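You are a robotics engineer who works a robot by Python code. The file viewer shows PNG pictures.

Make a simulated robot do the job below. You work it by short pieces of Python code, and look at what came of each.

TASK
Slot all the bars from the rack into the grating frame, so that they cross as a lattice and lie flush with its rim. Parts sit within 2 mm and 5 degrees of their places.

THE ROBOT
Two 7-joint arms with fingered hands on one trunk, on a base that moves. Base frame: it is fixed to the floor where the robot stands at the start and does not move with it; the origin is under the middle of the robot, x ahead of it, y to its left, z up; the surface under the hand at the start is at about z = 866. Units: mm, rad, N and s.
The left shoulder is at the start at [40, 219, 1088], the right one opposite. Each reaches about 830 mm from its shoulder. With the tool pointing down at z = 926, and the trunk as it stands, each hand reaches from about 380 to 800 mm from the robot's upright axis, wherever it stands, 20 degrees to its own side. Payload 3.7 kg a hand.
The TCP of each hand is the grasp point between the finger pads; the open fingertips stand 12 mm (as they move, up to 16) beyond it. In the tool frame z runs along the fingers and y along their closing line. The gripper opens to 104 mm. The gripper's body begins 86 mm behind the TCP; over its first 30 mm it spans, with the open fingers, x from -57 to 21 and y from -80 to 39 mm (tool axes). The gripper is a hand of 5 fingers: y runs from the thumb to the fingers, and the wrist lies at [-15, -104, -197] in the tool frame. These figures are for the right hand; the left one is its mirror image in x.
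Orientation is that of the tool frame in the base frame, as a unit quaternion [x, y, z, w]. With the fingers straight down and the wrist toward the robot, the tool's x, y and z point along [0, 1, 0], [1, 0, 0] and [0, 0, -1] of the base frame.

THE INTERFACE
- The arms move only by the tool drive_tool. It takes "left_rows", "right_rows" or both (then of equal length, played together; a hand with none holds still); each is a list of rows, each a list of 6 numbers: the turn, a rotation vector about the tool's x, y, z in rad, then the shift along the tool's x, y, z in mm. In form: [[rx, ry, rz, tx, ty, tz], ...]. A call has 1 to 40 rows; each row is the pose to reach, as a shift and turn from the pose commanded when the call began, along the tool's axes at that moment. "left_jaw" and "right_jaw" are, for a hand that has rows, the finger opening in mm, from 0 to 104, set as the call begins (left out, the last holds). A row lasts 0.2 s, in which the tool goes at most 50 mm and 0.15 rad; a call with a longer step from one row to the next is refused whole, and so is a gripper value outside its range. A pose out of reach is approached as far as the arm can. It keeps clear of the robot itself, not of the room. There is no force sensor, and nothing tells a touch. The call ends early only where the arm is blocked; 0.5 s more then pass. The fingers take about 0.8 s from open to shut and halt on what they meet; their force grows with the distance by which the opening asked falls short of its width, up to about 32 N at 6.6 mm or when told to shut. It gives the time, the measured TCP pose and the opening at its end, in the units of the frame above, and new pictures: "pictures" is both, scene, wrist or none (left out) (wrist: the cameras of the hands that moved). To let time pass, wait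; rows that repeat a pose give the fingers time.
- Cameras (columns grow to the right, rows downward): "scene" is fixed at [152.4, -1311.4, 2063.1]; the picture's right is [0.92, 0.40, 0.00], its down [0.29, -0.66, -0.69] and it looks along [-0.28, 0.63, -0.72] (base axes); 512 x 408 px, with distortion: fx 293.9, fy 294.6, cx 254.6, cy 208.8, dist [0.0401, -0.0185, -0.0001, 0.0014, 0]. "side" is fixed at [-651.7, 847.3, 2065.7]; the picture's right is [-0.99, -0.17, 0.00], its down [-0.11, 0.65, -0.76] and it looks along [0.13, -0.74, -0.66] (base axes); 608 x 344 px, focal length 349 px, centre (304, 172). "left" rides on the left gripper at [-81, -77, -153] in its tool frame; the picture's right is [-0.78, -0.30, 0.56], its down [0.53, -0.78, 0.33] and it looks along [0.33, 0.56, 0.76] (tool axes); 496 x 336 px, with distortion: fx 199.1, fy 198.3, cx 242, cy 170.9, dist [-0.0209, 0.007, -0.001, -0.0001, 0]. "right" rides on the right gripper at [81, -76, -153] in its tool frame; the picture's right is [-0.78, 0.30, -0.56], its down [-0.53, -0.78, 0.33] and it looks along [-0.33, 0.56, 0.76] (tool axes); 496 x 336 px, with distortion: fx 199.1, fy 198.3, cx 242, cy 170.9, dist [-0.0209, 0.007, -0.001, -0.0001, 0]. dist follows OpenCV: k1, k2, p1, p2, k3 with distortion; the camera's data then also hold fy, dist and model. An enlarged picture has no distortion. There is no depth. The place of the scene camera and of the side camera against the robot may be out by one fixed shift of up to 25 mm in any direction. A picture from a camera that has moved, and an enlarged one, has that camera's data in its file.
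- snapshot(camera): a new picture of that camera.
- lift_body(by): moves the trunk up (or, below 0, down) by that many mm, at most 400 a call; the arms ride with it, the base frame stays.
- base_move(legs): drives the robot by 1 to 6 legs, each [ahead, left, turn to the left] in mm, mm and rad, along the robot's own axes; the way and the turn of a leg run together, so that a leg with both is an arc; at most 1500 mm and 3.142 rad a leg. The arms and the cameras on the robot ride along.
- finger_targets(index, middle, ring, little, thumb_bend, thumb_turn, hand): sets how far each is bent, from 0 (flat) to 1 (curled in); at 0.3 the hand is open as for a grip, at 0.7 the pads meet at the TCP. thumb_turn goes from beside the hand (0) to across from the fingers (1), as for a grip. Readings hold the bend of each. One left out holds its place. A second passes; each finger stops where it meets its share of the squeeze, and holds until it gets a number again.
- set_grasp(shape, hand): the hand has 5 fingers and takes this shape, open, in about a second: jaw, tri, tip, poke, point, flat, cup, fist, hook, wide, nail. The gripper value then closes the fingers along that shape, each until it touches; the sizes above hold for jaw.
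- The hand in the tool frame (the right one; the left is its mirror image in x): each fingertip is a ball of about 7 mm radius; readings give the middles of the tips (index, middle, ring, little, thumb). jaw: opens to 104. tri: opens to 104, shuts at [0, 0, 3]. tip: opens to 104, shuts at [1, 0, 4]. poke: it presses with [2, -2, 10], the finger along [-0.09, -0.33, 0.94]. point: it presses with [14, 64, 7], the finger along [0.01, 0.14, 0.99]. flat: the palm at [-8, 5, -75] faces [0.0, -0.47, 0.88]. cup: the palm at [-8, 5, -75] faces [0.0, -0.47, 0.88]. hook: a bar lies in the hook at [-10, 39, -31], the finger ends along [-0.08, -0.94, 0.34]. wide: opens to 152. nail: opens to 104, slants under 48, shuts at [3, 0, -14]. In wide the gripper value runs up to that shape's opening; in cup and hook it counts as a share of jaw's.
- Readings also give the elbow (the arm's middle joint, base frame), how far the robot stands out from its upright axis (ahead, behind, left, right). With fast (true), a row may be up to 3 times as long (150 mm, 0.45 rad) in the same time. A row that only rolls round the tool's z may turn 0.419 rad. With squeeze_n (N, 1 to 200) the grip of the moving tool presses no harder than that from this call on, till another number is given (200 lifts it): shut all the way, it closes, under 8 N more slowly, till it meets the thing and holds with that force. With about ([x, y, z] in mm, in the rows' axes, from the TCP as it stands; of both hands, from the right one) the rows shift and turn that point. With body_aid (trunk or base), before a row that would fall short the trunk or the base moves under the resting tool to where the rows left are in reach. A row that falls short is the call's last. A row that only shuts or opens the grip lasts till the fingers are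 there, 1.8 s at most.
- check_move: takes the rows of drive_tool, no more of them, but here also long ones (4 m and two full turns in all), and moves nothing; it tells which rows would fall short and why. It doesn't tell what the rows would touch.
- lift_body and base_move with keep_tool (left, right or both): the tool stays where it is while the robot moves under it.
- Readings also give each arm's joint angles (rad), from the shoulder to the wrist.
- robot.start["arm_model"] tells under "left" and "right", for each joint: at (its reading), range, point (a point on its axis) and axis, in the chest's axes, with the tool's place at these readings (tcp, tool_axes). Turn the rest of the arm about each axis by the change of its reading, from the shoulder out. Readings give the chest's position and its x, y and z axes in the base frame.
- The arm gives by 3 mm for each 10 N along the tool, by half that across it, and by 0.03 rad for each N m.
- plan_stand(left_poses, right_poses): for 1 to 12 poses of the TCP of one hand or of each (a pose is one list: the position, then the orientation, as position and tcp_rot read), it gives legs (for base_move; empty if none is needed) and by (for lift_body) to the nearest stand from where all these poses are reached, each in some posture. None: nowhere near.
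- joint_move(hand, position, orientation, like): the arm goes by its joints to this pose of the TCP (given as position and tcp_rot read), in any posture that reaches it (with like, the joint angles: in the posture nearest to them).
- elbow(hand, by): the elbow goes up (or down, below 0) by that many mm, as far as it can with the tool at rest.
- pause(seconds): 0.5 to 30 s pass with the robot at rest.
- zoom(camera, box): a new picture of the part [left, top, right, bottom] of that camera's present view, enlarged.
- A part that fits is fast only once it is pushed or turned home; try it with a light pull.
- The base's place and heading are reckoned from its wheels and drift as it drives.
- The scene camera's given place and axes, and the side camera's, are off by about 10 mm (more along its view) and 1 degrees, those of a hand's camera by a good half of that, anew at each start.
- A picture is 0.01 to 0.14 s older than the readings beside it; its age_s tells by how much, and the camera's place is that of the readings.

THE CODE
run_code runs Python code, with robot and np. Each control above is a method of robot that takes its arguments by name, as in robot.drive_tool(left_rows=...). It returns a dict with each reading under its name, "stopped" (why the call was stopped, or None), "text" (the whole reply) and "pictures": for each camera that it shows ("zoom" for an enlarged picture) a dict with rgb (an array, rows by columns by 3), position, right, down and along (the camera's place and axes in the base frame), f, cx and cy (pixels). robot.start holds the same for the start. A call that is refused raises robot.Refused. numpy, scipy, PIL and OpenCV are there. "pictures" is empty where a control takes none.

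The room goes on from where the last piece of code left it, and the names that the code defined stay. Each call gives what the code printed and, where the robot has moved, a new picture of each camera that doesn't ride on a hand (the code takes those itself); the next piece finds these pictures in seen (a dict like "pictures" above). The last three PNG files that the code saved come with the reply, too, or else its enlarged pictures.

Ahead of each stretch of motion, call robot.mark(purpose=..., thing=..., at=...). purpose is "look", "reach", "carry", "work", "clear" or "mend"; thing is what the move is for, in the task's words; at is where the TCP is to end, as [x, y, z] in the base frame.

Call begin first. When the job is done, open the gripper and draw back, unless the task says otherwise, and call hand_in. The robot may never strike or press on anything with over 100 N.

Request:
begin()

```text
The code runs in /workdir/runs/start0.
t: 0.0
left_position: [501.2, 102.3, 1148.2]
left_tcp_rot: [0.707, 0.707, -0.001, -0.001]
left_finger_gap: 103.6
left_shape: jaw
left_bend: [0.3, 0.3, 0.3, 0.3, 0.3, 0.97]
left_fingertips: [[-6.5, 58.2, 2.8], [10.7, 59.3, 4.3], [28.7, 60.6, 0.1], [43.1, 57.2, -18.3], [0.3, -58.3, 1.8]]
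left_joint angles: [1.749, 0.403, -0.909, 1.616, 1.119, -2.012, 0.967]
left_elbow: [330.1, 333.6, 1152.4]
right_position: [413.2, -267.3, 1142.0]
right_tcp_rot: [0.708, 0.707, -0.001, 0.0]
right_finger_gap: 103.7
right_shape: jaw
right_bend: [0.3, 0.3, 0.3, 0.3, 0.3, 0.97]
right_fingertips: [[5.9, 57.7, 2.8], [-11.5, 59.8, 4.4], [-27.7, 58.3, -0.7], [-43.2, 56.6, -18.7], [0.3, -59.1, 1.3]]
right_joint angles: [1.716, 0.956, -0.78, 1.963, -1.709, 2.011, -2.279]
right_elbow: [229.4, -472.5, 1131.9]
trunk travel left (down, up): [-325.0, 146.0]
robot x, y, heading: [-0.4, -0.4, 0.002]
stands out: [577.0, 386.0, 404.0, 550.0]
chest position: [3.2, -0.8, 1087.4]
chest axes: [[1.0, 0.0, -0.0019], [0.0, 1.0, 0.0009], [0.0019, -0.0009, 1.0]]
at 0 s; pictures: scene, side
```

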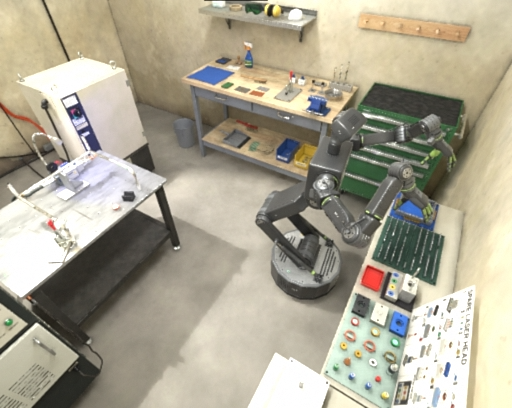

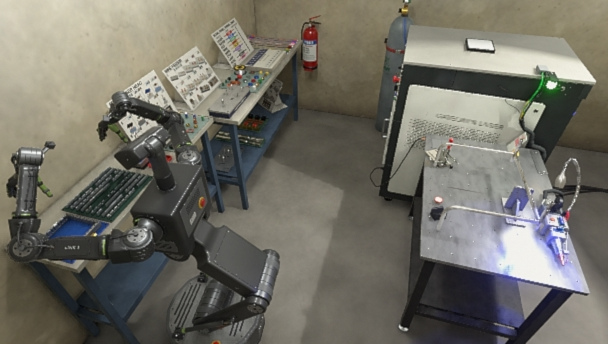

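```python
from PIL import Image
import cv2
def save(p,name,scale=1):
    im=Image.fromarray(np.asarray(p['rgb']).astype(np.uint8))
    if scale!=1: im=im.resize((int(im.width*scale),int(im.height*scale)),Image.LANCZOS)
    im.save(name)
L0=robot.snapshot(camera='left'); R0=robot.snapshot(camera='right')
print(L0['pictures'].keys())
for k,v in L0['pictures']['left'].items():
    if k!='rgb': print(k,v)
for k,v in R0['pictures']['right'].items():
    if k!='rgb': print(k,v)
save(L0['pictures']['left'],'L0.png',2); save(R0['pictures']['right'],'R0.png',2)
Z=robot.zoom(camera='scene',box=[360,185,470,295])
for k,v in Z['pictures']['zoom'].items():
    if k!='rgb': print(k,v)
print(Z['pictures']['zoom']['rgb'].shape)
save(Z['pictures']['zoom'],'Z0.png',1)
print(robot.start.keys())
```

```text
dict_keys(['left'])
position [ 423.7   20.9 1301. ]
right [-0.2987 -0.7756 -0.556 ]
down [-0.7768  0.5361 -0.3304]
along [ 0.5543  0.3332 -0.7627]
f 199.1
cx 242.0
cy 170.9
fy 198.3
dist [-0.0209  0.007  -0.001  -0.0001  0.    ]
model radial
age_s 0.034
position [ 337.7 -185.4 1294. ]
right [ 0.2963 -0.7761  0.5567]
down [-0.7757 -0.5357 -0.3338]
along [ 0.5572 -0.333  -0.7607]
f 199.1
cx 242.0
cy 170.9
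fy 198.3
dist [-0.0209  0.007  -0.001  -0.0001  0.    ]
model radial
age_s 0.049
position [  152.4 -1311.4  2063.1]
right [0.9163 0.4004 0.    ]
down [ 0.2887 -0.6608 -0.6929]
along [-0.2774  0.6349 -0.7211]
f 1105.5
cx -338.0
cy 88.8
age_s 0.023
(410, 512, 3)
dict_keys(['stopped', 'text', 't', 'left_position', 'left_tcp_rot', 'left_finger_gap', 'left_shape', 'left_bend', 'left_fingertips', 'left_joint angles', 'left_elbow', 'right_position', 'right_tcp_rot', 'right_finger_gap', 'right_shape', 'right_bend', 'right_fingertips', 'right_joint angles', 'right_elbow', 'trunk travel left (down, up)', 'robot x, y, heading', 'stands out', 'chest position', 'chest axes', 'pictures', 'arm_model'])
at 0 s; pictures: L0.png, R0.png, Z0.png
```

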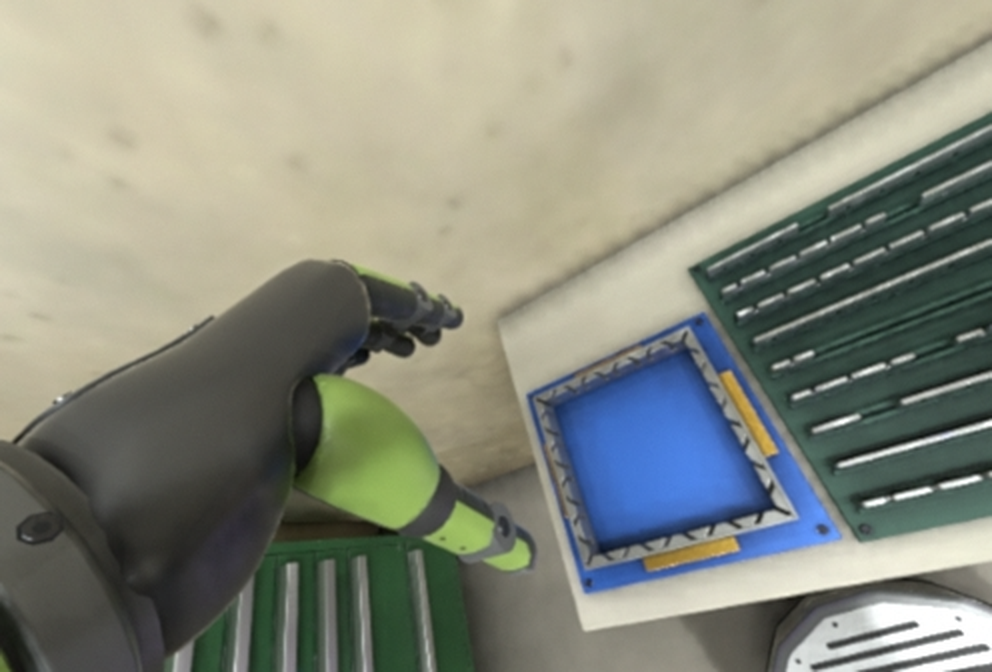

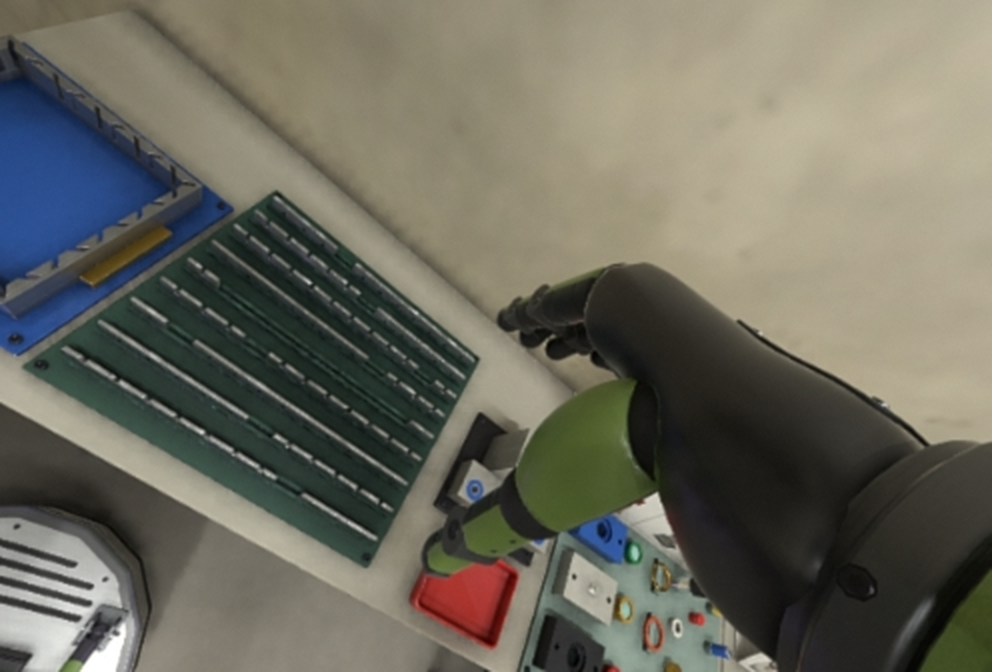

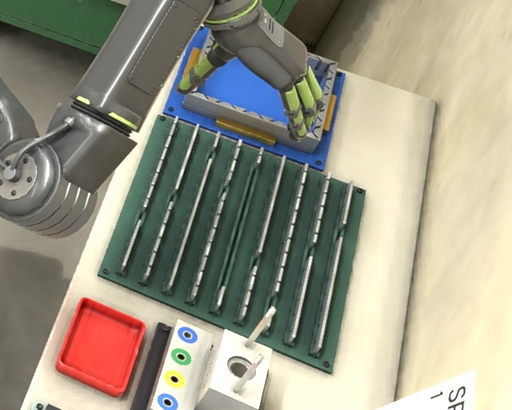

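```python
a=robot.zoom(camera='left',box=[255,145,425,305])['pictures']['zoom']; print(a['rgb'].shape,a['f'],a['cx'],a['cy']); save(a,'a.png',2)
b=robot.zoom(camera='right',box=[5,85,250,290])['pictures']['zoom']; print(b['rgb'].shape,b['f']); save(b,'b.png',2)
c=robot.zoom(camera='scene',box=[375,205,445,275])['pictures']['zoom']; print(c['rgb'].shape,c['f']); save(c,'c.png',2)
```

```text
(331, 496, 3) 402.8 46.4 52.8
(331, 496, 3) 314.9
(410, 512, 3) 1738.9
at 0 s; pictures: a.png, b.png, c.png
```

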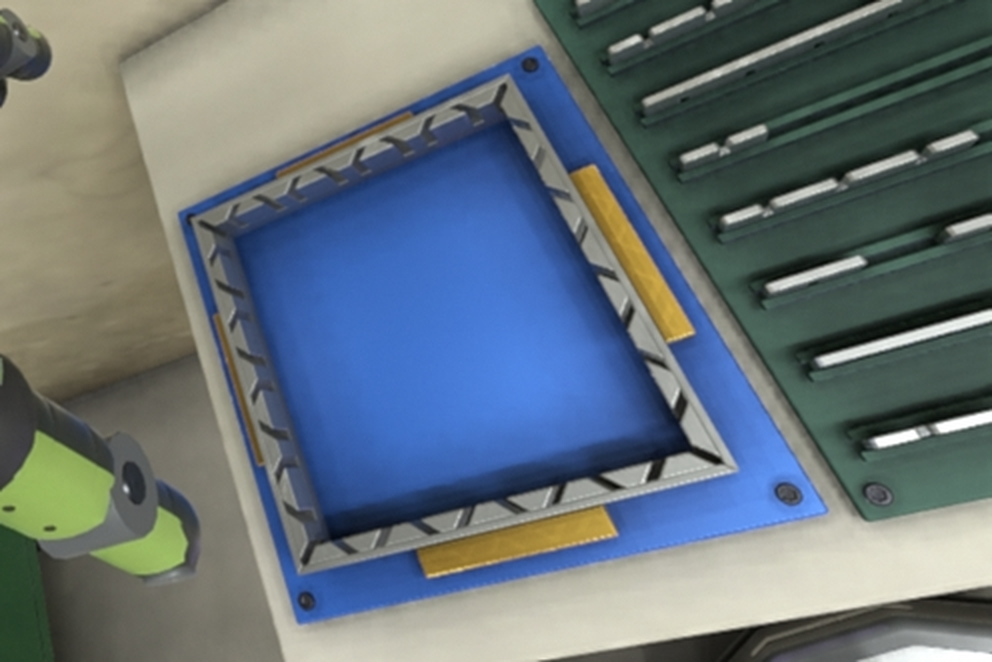

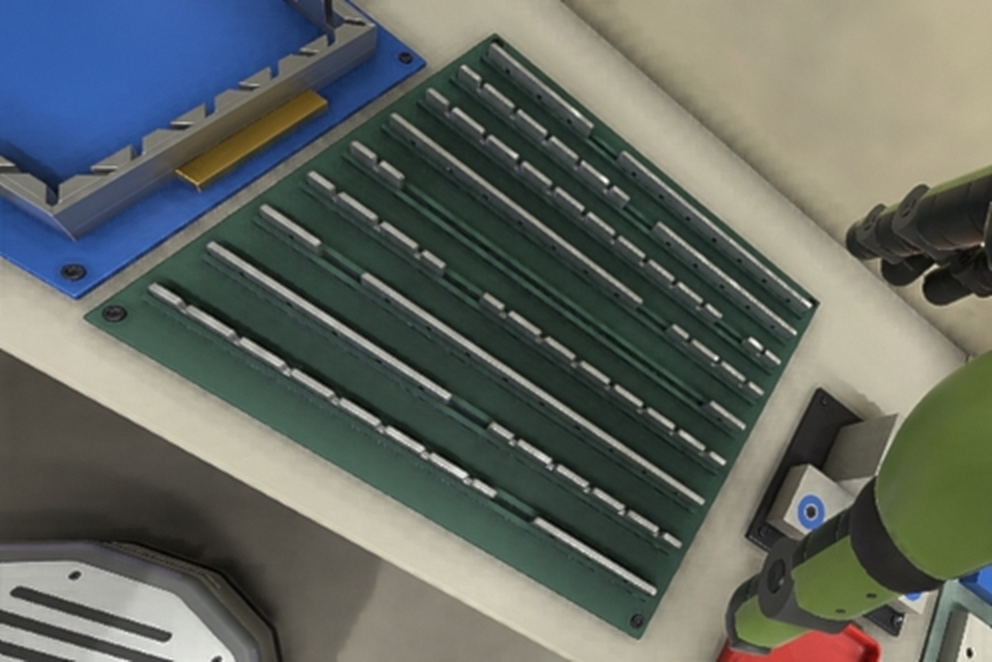

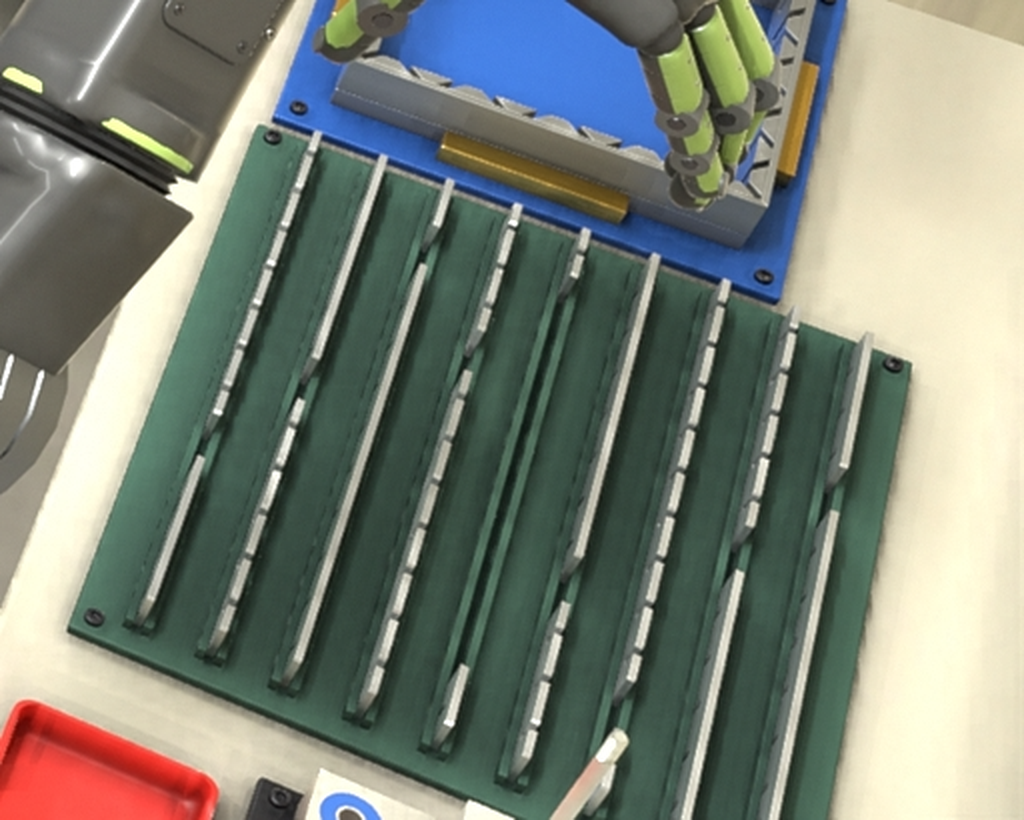

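```python
import time
from scipy.spatial.transform import Rotation as Rot
def mosaic(cam,box,k=6.0,W=None):
    # undistorted mosaic of zoom tiles; returns picture dict
    W0,H0={'left':(496,336),'right':(496,336),'scene':(512,408),'side':(608,344)}[cam]
    tw=W0/k; th=tw*(2/3 if cam in('left','right') else (0.8 if cam=='scene' else 0.56))
    l,t,r,b=box
    nx=max(1,int(np.ceil((r-l-tw)/(tw*0.9)))+1); ny=max(1,int(np.ceil((b-t-th)/(th*0.88)))+1)
    tiles=[]
    for y in np.linspace(t,max(t,b-th),ny):
        for x in np.linspace(l,max(l,r-tw),nx):
            bx=[int(round(x)),int(round(y)),int(min(W0,round(x+tw))),int(min(H0,round(y+th)))]
            tiles.append(robot.zoom(camera=cam,box=bx)['pictures']['zoom'])
    f=float(np.median([p['f'] for p in tiles]))
    u0=min((-p['cx'])/p['f'] for p in tiles); v0=min((-p['cy'])/p['f'] for p in tiles)
    u1=max((p['rgb'].shape[1]-p['cx'])/p['f'] for p in tiles); v1=max((p['rgb'].shape[0]-p['cy'])/p['f'] for p in tiles)
    cx=-u0*f; cy=-v0*f; Wm=int((u1-u0)*f); Hm=int((v1-v0)*f)
    acc=np.zeros((Hm,Wm,3),np.float32); ws=np.zeros((Hm,Wm),np.float32)
    for p in tiles:
        s=f/p['f']; M=np.array([[s,0,cx-s*p['cx']],[0,s,cy-s*p['cy']]])
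        h,w=p['rgb'].shape[:2]
        wy=np.minimum(np.arange(h)+1,h-np.arange(h)); wx=np.minimum(np.arange(w)+1,w-np.arange(w))
        wt=np.minimum(np.minimum(wy[:,None],wx[None,:]),20).astype(np.float32)
        im=cv2.warpAffine(p['rgb'].astype(np.float32),M,(Wm,Hm),flags=cv2.INTER_LINEAR,borderMode=cv2.BORDER_REPLICATE)
        w2=cv2.warpAffine(wt,M,(Wm,Hm))
        acc+=im*w2[...,None]; ws+=w2
    out=dict(tiles[0]); out['rgb']=(acc/np.maximum(ws,1e-6)[...,None]).clip(0,255).astype(np.uint8); out['f']=f; out['cx']=cx; out['cy']=cy
    out['cam']=cam; out['ntiles']=len(tiles)
    return out
t0=time.time()
ML0=mosaic('left',[255,50,496,320]); print(time.time()-t0,ML0['rgb'].shape,ML0['f'],ML0['ntiles'])
MR0=mosaic('right',[0,10,250,290]); print(time.time()-t0,MR0['rgb'].shape,MR0['f'])
MS0=mosaic('scene',[360,185,460,295]); print(time.time()-t0,MS0['rgb'].shape,MS0['f'])
save(ML0,'a.png'); save(MR0,'b.png'); save(MS0,'c.png')
```

```text
12.522206544876099 (1618, 1441, 3) 1168.65 24
25.493416786193848 (1678, 1494, 3) 1170.35
27.86400270462036 (662, 601, 3) 1787.55
at 0 s; pictures: a.png, b.png, c.png
```

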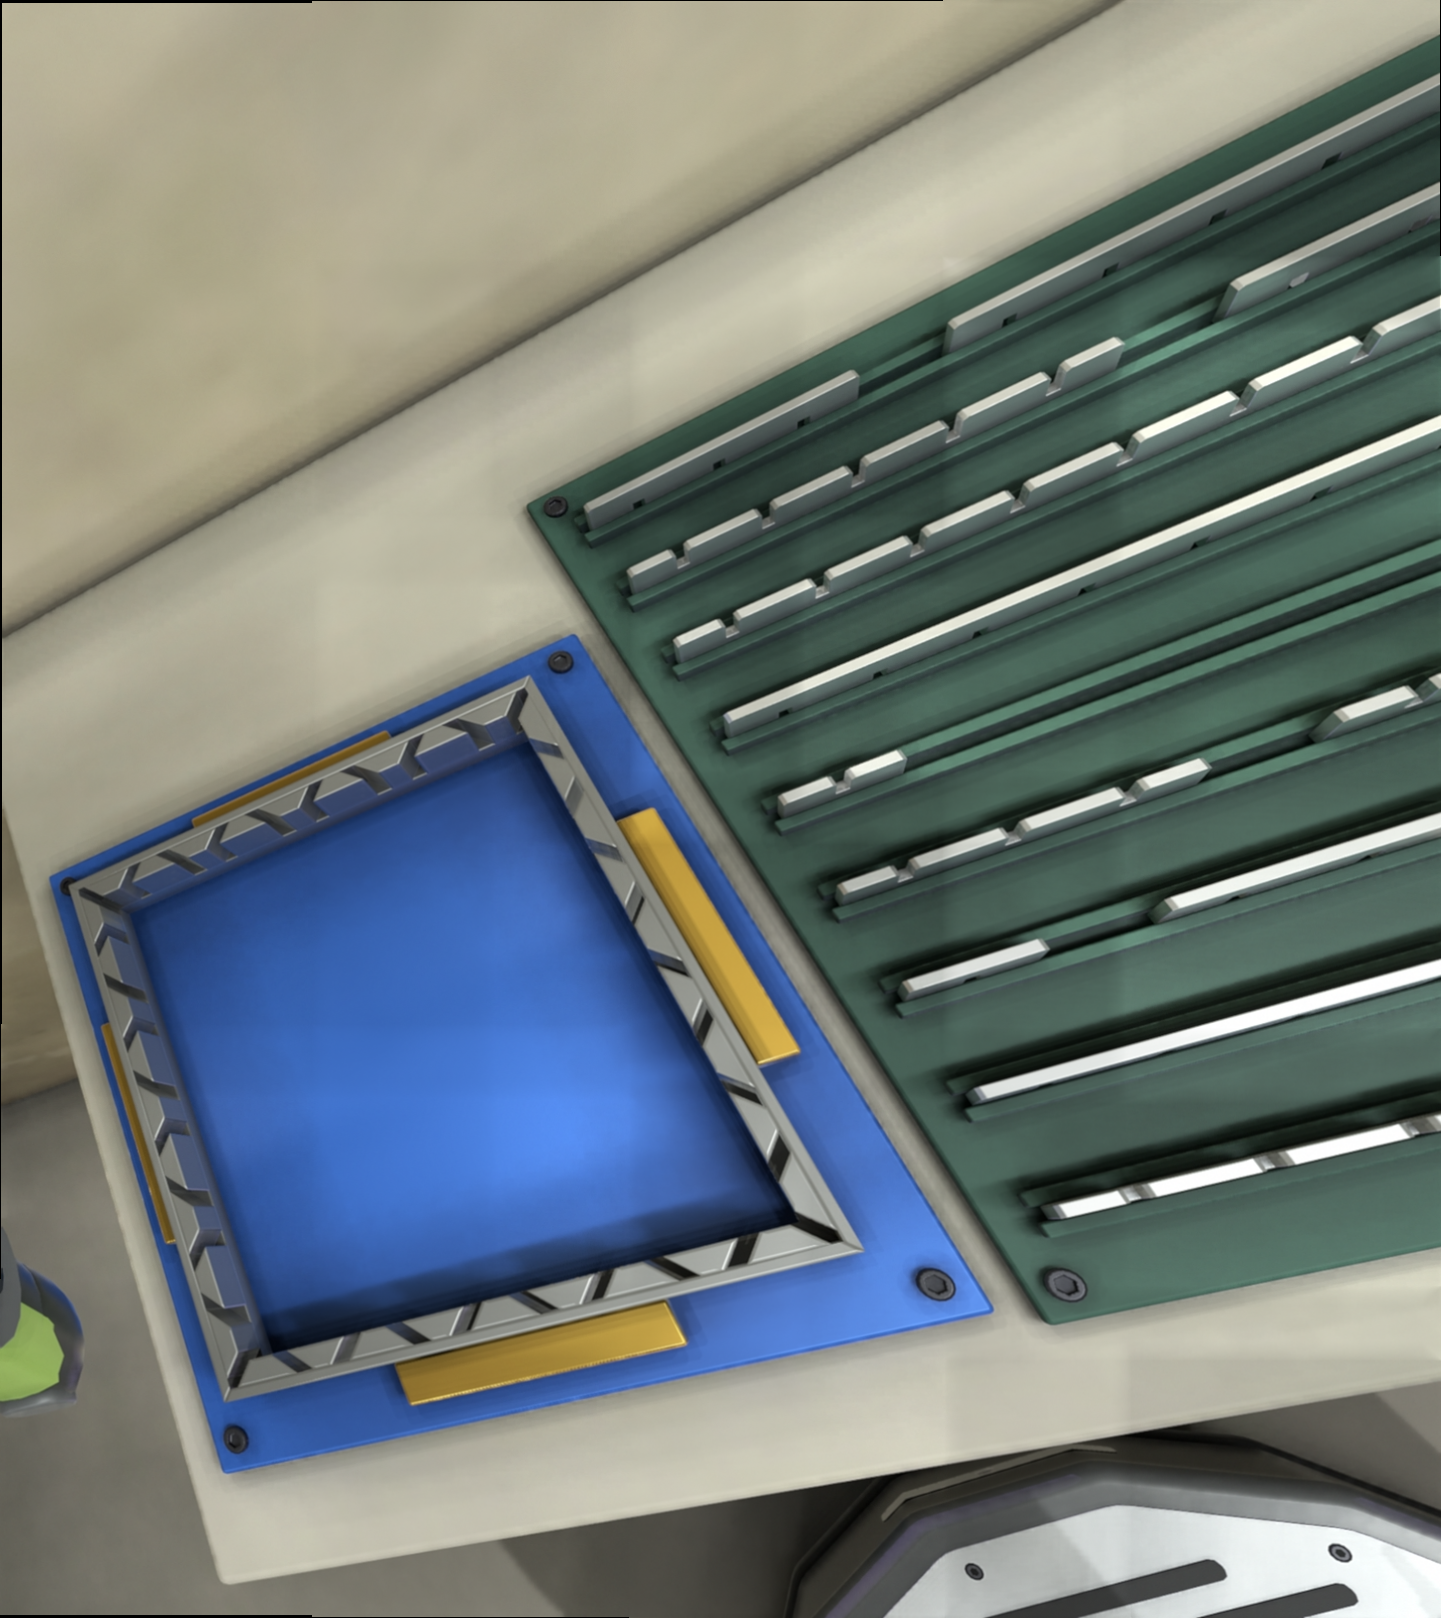

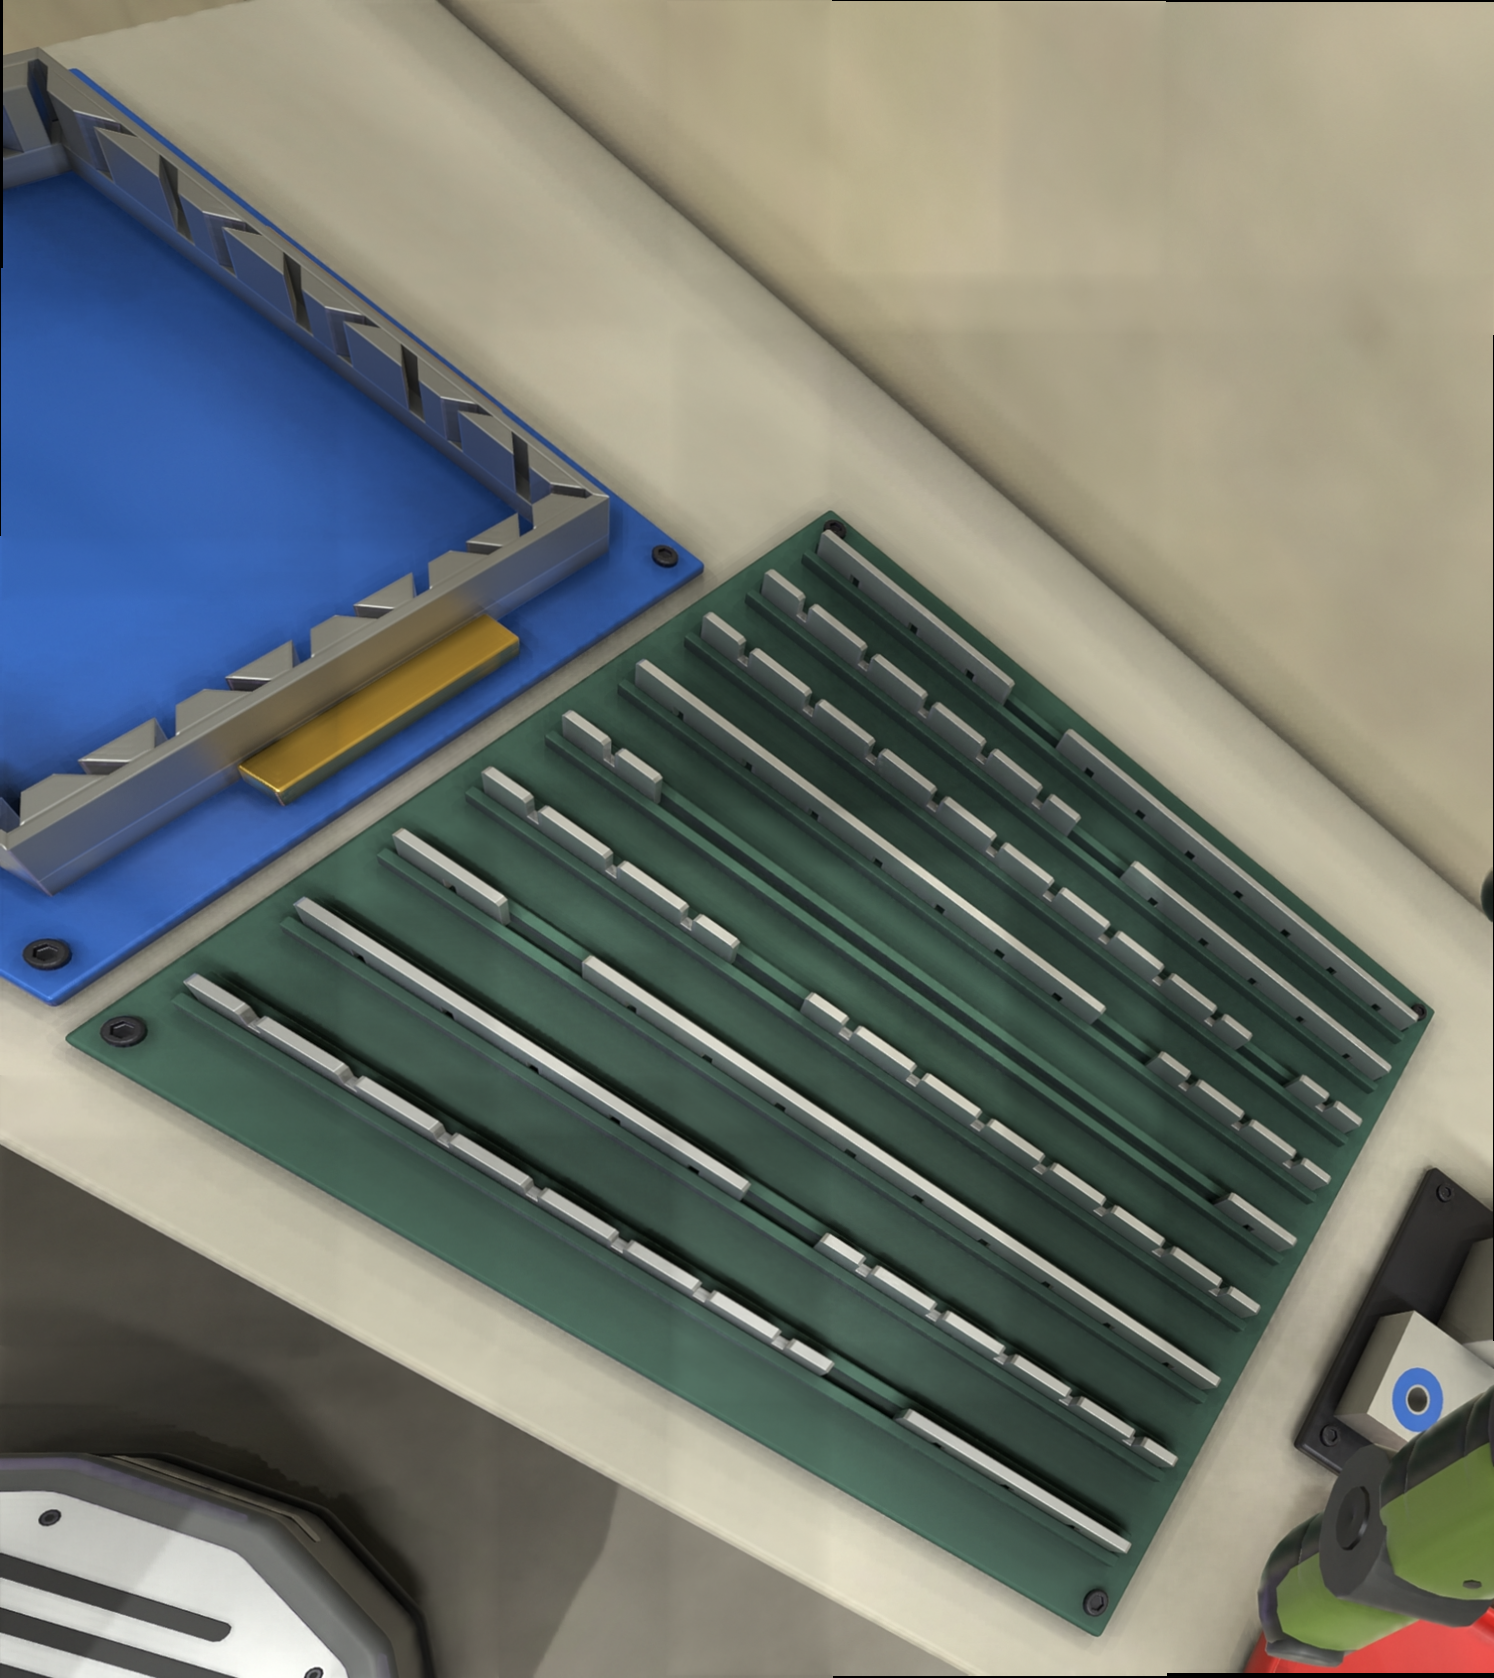

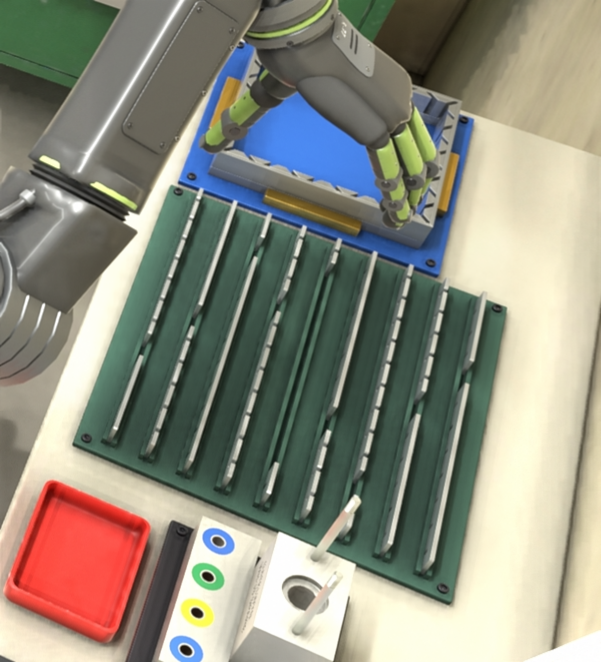

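```python
def camRt(p):
    R=np.array([p['right'],p['down'],p['along']],float).T
    U,S,Vt=np.linalg.svd(R); R=U@Vt
    return R,np.array(p['position'],float)
def ray(p,uv):
    R,t=camRt(p); d=R@np.array([(uv[0]-p['cx'])/p['f'],(uv[1]-p['cy'])/p['f'],1.0]); return t,d/np.linalg.norm(d)
def proj(p,X):
    R,t=camRt(p); Y=(np.asarray(X,float)-t)@R
    return np.stack([Y[...,0]/Y[...,2]*p['f']+p['cx'],Y[...,1]/Y[...,2]*p['f']+p['cy']],-1)
def onz(p,uv,z):
    t,d=ray(p,uv); return t+d*(z-t[2])/d[2]
def tri(obs):
    A=np.zeros((3,3));b=np.zeros(3);rs=[ray(p,uv) for p,uv in obs]
    for t,d in rs:
        M=np.eye(3)-np.outer(d,d);A+=M;b+=M@t
    X=np.linalg.solve(A,b)
    return X,[float(np.linalg.norm(np.cross(X-t,d))) for t,d in rs]
np.set_printoptions(precision=2,suppress=True,linewidth=160)
for n,a,b in [('bFR',(560,661),(664,555)),('bNR',(936,1283),(46,953)),('gFL',(555,506),(835,527)),('gNL',(1066,1284),(123,1030)),('fFR',(529,676),(608,496)),('fFL',(68,889),(38,47)),('fNR',(862,1249),(6,848)),
   ('L1 end',(902,753),(659,778)),('L3 end',(1204,762),(736,944)),('U1 end',(1045,943),(504,903)),('U3',(856,372),(1012,682))]:
    print(n,*tri([(ML0,a),(MR0,b)]))
def ortho(p,z,x0,x1,y0,y1,s=4):
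    # top view: picture up = +x, picture right = -y
    xs=x1-(np.arange(int((x1-x0)*s))+0.5)/s; ys=y1-(np.arange(int((y1-y0)*s))+0.5)/s
    X=np.stack(np.broadcast_arrays(xs[:,None],ys[None,:],z),-1)
    uv=proj(p,X).astype(np.float32)
    return cv2.remap(p['rgb'],uv[...,0],uv[...,1],cv2.INTER_CUBIC)
```

```text
bFR [605.57 -27.47 861.21] [0.05337934099401729, 0.053379340993990665]
bNR [400.3   -4.12 863.29] [0.5557405023847282, 0.5557405023846943]
gFL [659.53 -59.41 861.99] [0.07401469699895132, 0.07401469699919505]
gNL [391.24 -28.71 863.61] [0.5964002904337956, 0.5964002904337953]
fFR [594.94 -14.01 889.85] [0.251121821263102, 0.2511218212630382]
fFL [617.53 169.8  886.49] [1.3821575640522359, 1.3821575640525272]
fNR [413.63   6.81 891.03] [0.5729083669635756, 0.5729083669634867]
L1 end [520.77 -81.33 880.44] [0.2709843087922512, 0.2709843087921805]
L3 end [ 485.11 -130.39  879.88] [0.08459966860010587, 0.08459966860002258]
U1 end [461.76 -74.79 879.58] [0.34858942852249014, 0.3485894285225081]
U3 [ 631.76 -147.34  882.  ] [0.10309889943079698, 0.1030988994308183]
at 0 s; pictures: none, as the robot has not moved
```

```python
Image.fromarray(ortho(ML0,889.5,390,640,-30,215,5)).save('a.png')
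Image.fromarray(ortho(MR0,880,330,680,-410,-10,3.5)).save('b.png')
```

```text
at 0 s; pictures: a.png, b.png
```

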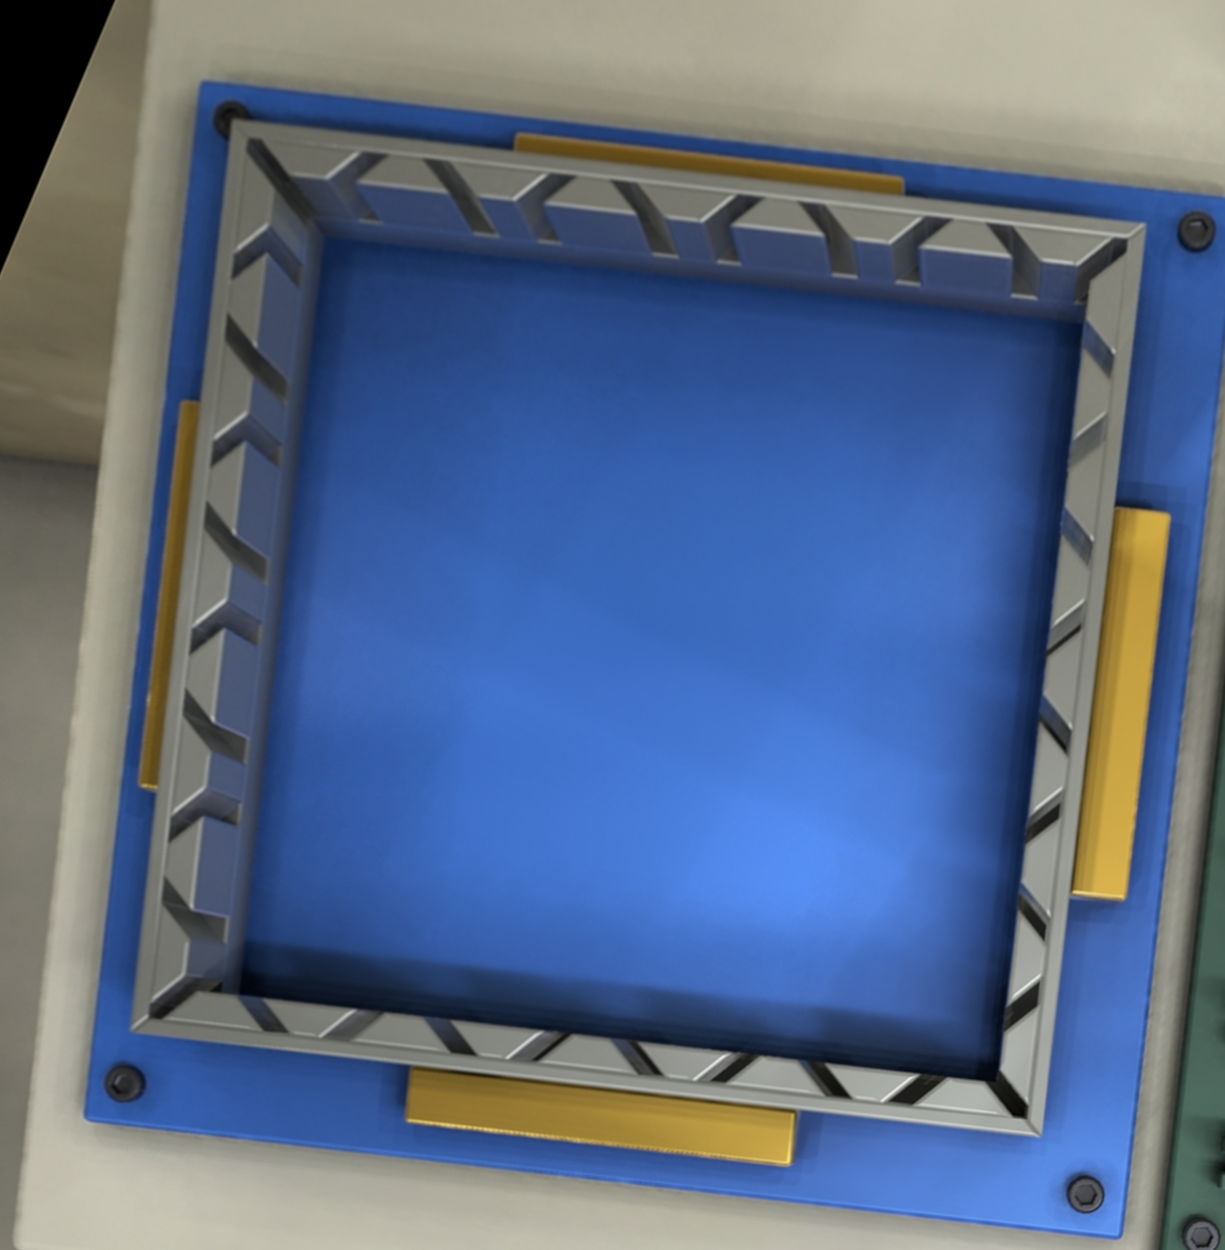

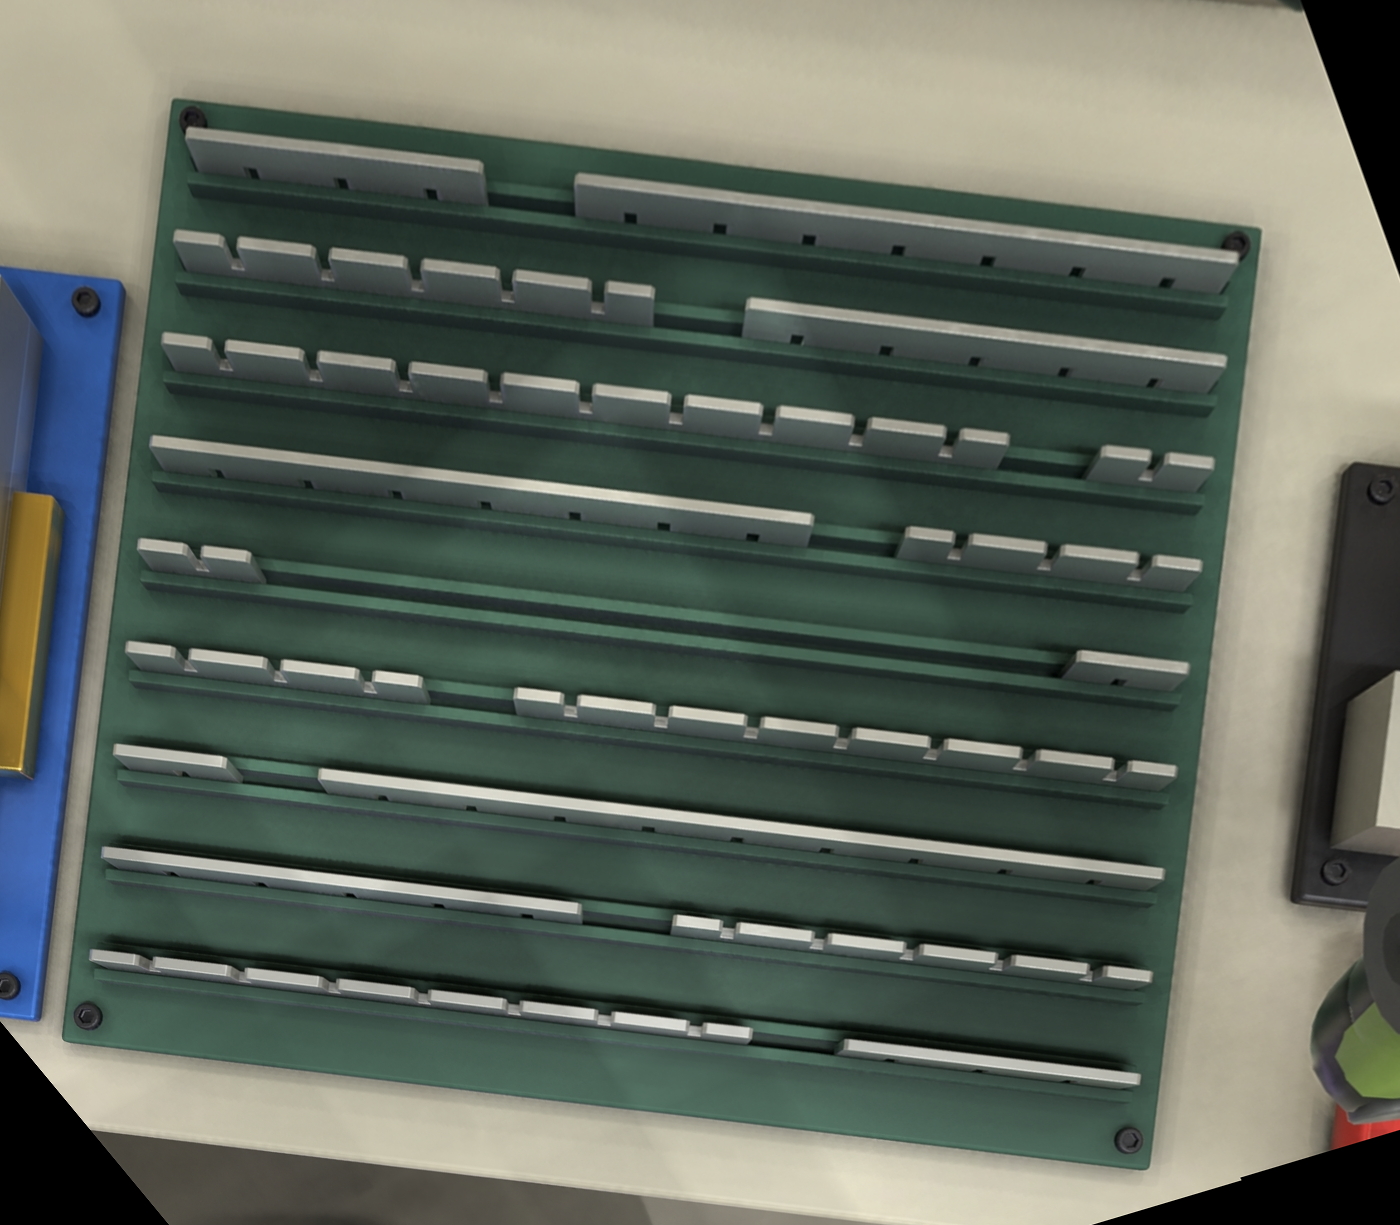

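```python
import json
print(json.dumps(robot.start['arm_model'])[:3000])
for k in ['right_position','right_tcp_rot','right_fingertips','right_joint angles']: print(k,robot.start[k],R0[k])
FR0=mosaic('right',[195,115,335,300]); FL0=mosaic('left',[165,115,285,300])
def T_of(r,h): return Rot.from_quat(r[h+'_tcp_rot']).as_matrix(),np.array(r[h+'_position'],float)
def draw_tips(p,r,h):
    im=p['rgb'].copy(); R,t=T_of(r,h); Rc,tc=camRt(p)
    for q in r[h+'_fingertips']:
        X=R@np.array(q)+t; uv=proj(p,X); d=((X-tc)@Rc)[2]
        cv2.circle(im,(int(uv[0]),int(uv[1])),int(7*p['f']/d),(255,0,0),1,cv2.LINE_AA)
    return im
Image.fromarray(draw_tips(FR0,R0,'right')).save('a.png'); Image.fromarray(draw_tips(FL0,L0,'left')).save('b.png')
save(robot.zoom(camera='scene',box=[385,165,470,233])['pictures']['zoom'],'c.png',2)
```

```text
{"left": {"at": [1.74899, 0.4023, -0.90984, 1.6167, 1.11806, -2.01202, 0.96639], "range": [[-1.15192, 2.96706], [-0.40143, 2.56563], [-2.56563, 2.56563], [0.03491, 2.51327], [-2.86234, 2.86234], [-2.00713, 2.00713], [-3.00197, 3.00197]], "point": [[38.0, 151.6, 0.5], [38.0, 220.1, 0.5], [124.1, 257.4, 16.1], [329.0, 329.8, 65.8], [361.6, 267.4, 130.7], [391.9, 119.4, 260.5], [425.1, 119.4, 216.6]], "axis": [[0.0, -1.0, 0.0009], [-0.179, 0.0009, 0.9838], [-0.9053, -0.3917, -0.1644], [0.3778, -0.5655, -0.7332], [-0.1524, 0.7431, -0.6516], [-0.656, -0.5692, -0.4957], [-0.6034, 0.0009, 0.7975]], "slides": [false, false, false, false, false, false, false], "tcp": [496.8, 104.2, 63.5], "tool_axes": [[-0.0004, 1.0, -0.0014], [1.0, 0.0004, 0.0019], [0.0019, -0.0014, -1.0]]}, "right": {"at": [1.71496, 0.95644, -0.78069, 1.96367, -1.70903, 2.01062, -2.27888], "range": [[-1.15192, 2.96706], [-0.40143, 2.56563], [-2.56563, 2.56563], [0.03491, 2.51327], [-2.86234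, 2.86234], [-2.00713, 2.00713], [-3.00197, 3.00197]], "point": [[38.0, -149.6, 0.8], [38.0, -218.2, 0.9], [92.3, -295.9, 8.9], [228.2, -469.2, 43.4], [262.2, -416.7, 116.0], [304.3, -279.7, 254.2], [337.6, -279.7, 210.3]], "axis": [[0.0, -1.0, 0.0009], [0.1455, -0.0009, -0.9894], [0.5703, -0.8171, 0.0846], [-0.6767, -0.409, 0.6122], [0.2118, 0.6882, 0.6939], [-0.6052, 0.6499, -0.4598], [0.6042, -0.0012, -0.7968]], "slides": [false, false, false, false, false, false, false], "tcp": [409.4, -265.0, 57.2], "tool_axes": [[0.0003, 1.0, -0.0013], [1.0, -0.0003, 0.003], [0.003, -0.0013, -1.0]]}}
Traceback (most recent call last):
  File "code6", line 4, in <module>
    for k in ['right_position','right_tcp_rot','right_fingertips','right_joint angles']: print(k,robot.start[k],R0[k])
                                                                                                                ~~^^^
KeyError: 'right_position'
at 0 s; pictures: none, as the robot has not moved
```

```python
S0=robot.start
print(R0.keys(), R0['text'])
FR0=mosaic('right',[195,115,335,300]); FL0=mosaic('left',[165,115,285,300])
def T_of(r,h): return Rot.from_quat(r[h+'_tcp_rot']).as_matrix(),np.array(r[h+'_position'],float)
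def draw_tips(p,r,h):
    im=p['rgb'].copy(); R,t=T_of(r,h); Rc,tc=camRt(p)
    for q in r[h+'_fingertips']:
        X=R@np.array(q)+t; uv=proj(p,X); d=((X-tc)@Rc)[2]
        cv2.circle(im,(int(uv[0]),int(uv[1])),int(7*p['f']/d),(255,0,0),1,cv2.LINE_AA)
    return im
print(S0['right_tcp_rot'],S0['right_position'],S0['right_fingertips'])
Image.fromarray(draw_tips(FR0,S0,'right')).save('a.png'); Image.fromarray(draw_tips(FL0,S0,'left')).save('b.png')
save(robot.zoom(camera='scene',box=[385,165,470,233])['pictures']['zoom'],'c.png',2)
for h,p in (('right',MR0),('left',ML0)):
    R,t=T_of(S0,h); Rc,tc=camRt(p); print(h,R.T@(tc-t)); print((R.T@Rc).T.round(4).tolist())
```

```text
dict_keys(['stopped', 'text', 'taken', 'pictures']) taken
[0.708, 0.707, -0.001, 0.0] [413.2, -267.3, 1142.0] [[5.9, 57.7, 2.8], [-11.5, 59.8, 4.4], [-27.7, 58.3, -0.7], [-43.2, 56.6, -18.7], [0.3, -59.1, 1.3]]
right [  81.58  -75.83 -152.01]
[[-0.7764, 0.2966, -0.556], [-0.5362, -0.7745, 0.3356], [-0.3311, 0.5588, 0.7604]]
left [ -81.4   -77.93 -152.58]
[[-0.7756, -0.2972, 0.5569], [0.5361, -0.7759, 0.3326], [0.3332, 0.5565, 0.7611]]
at 0 s; pictures: a.png, b.png, c.png
```

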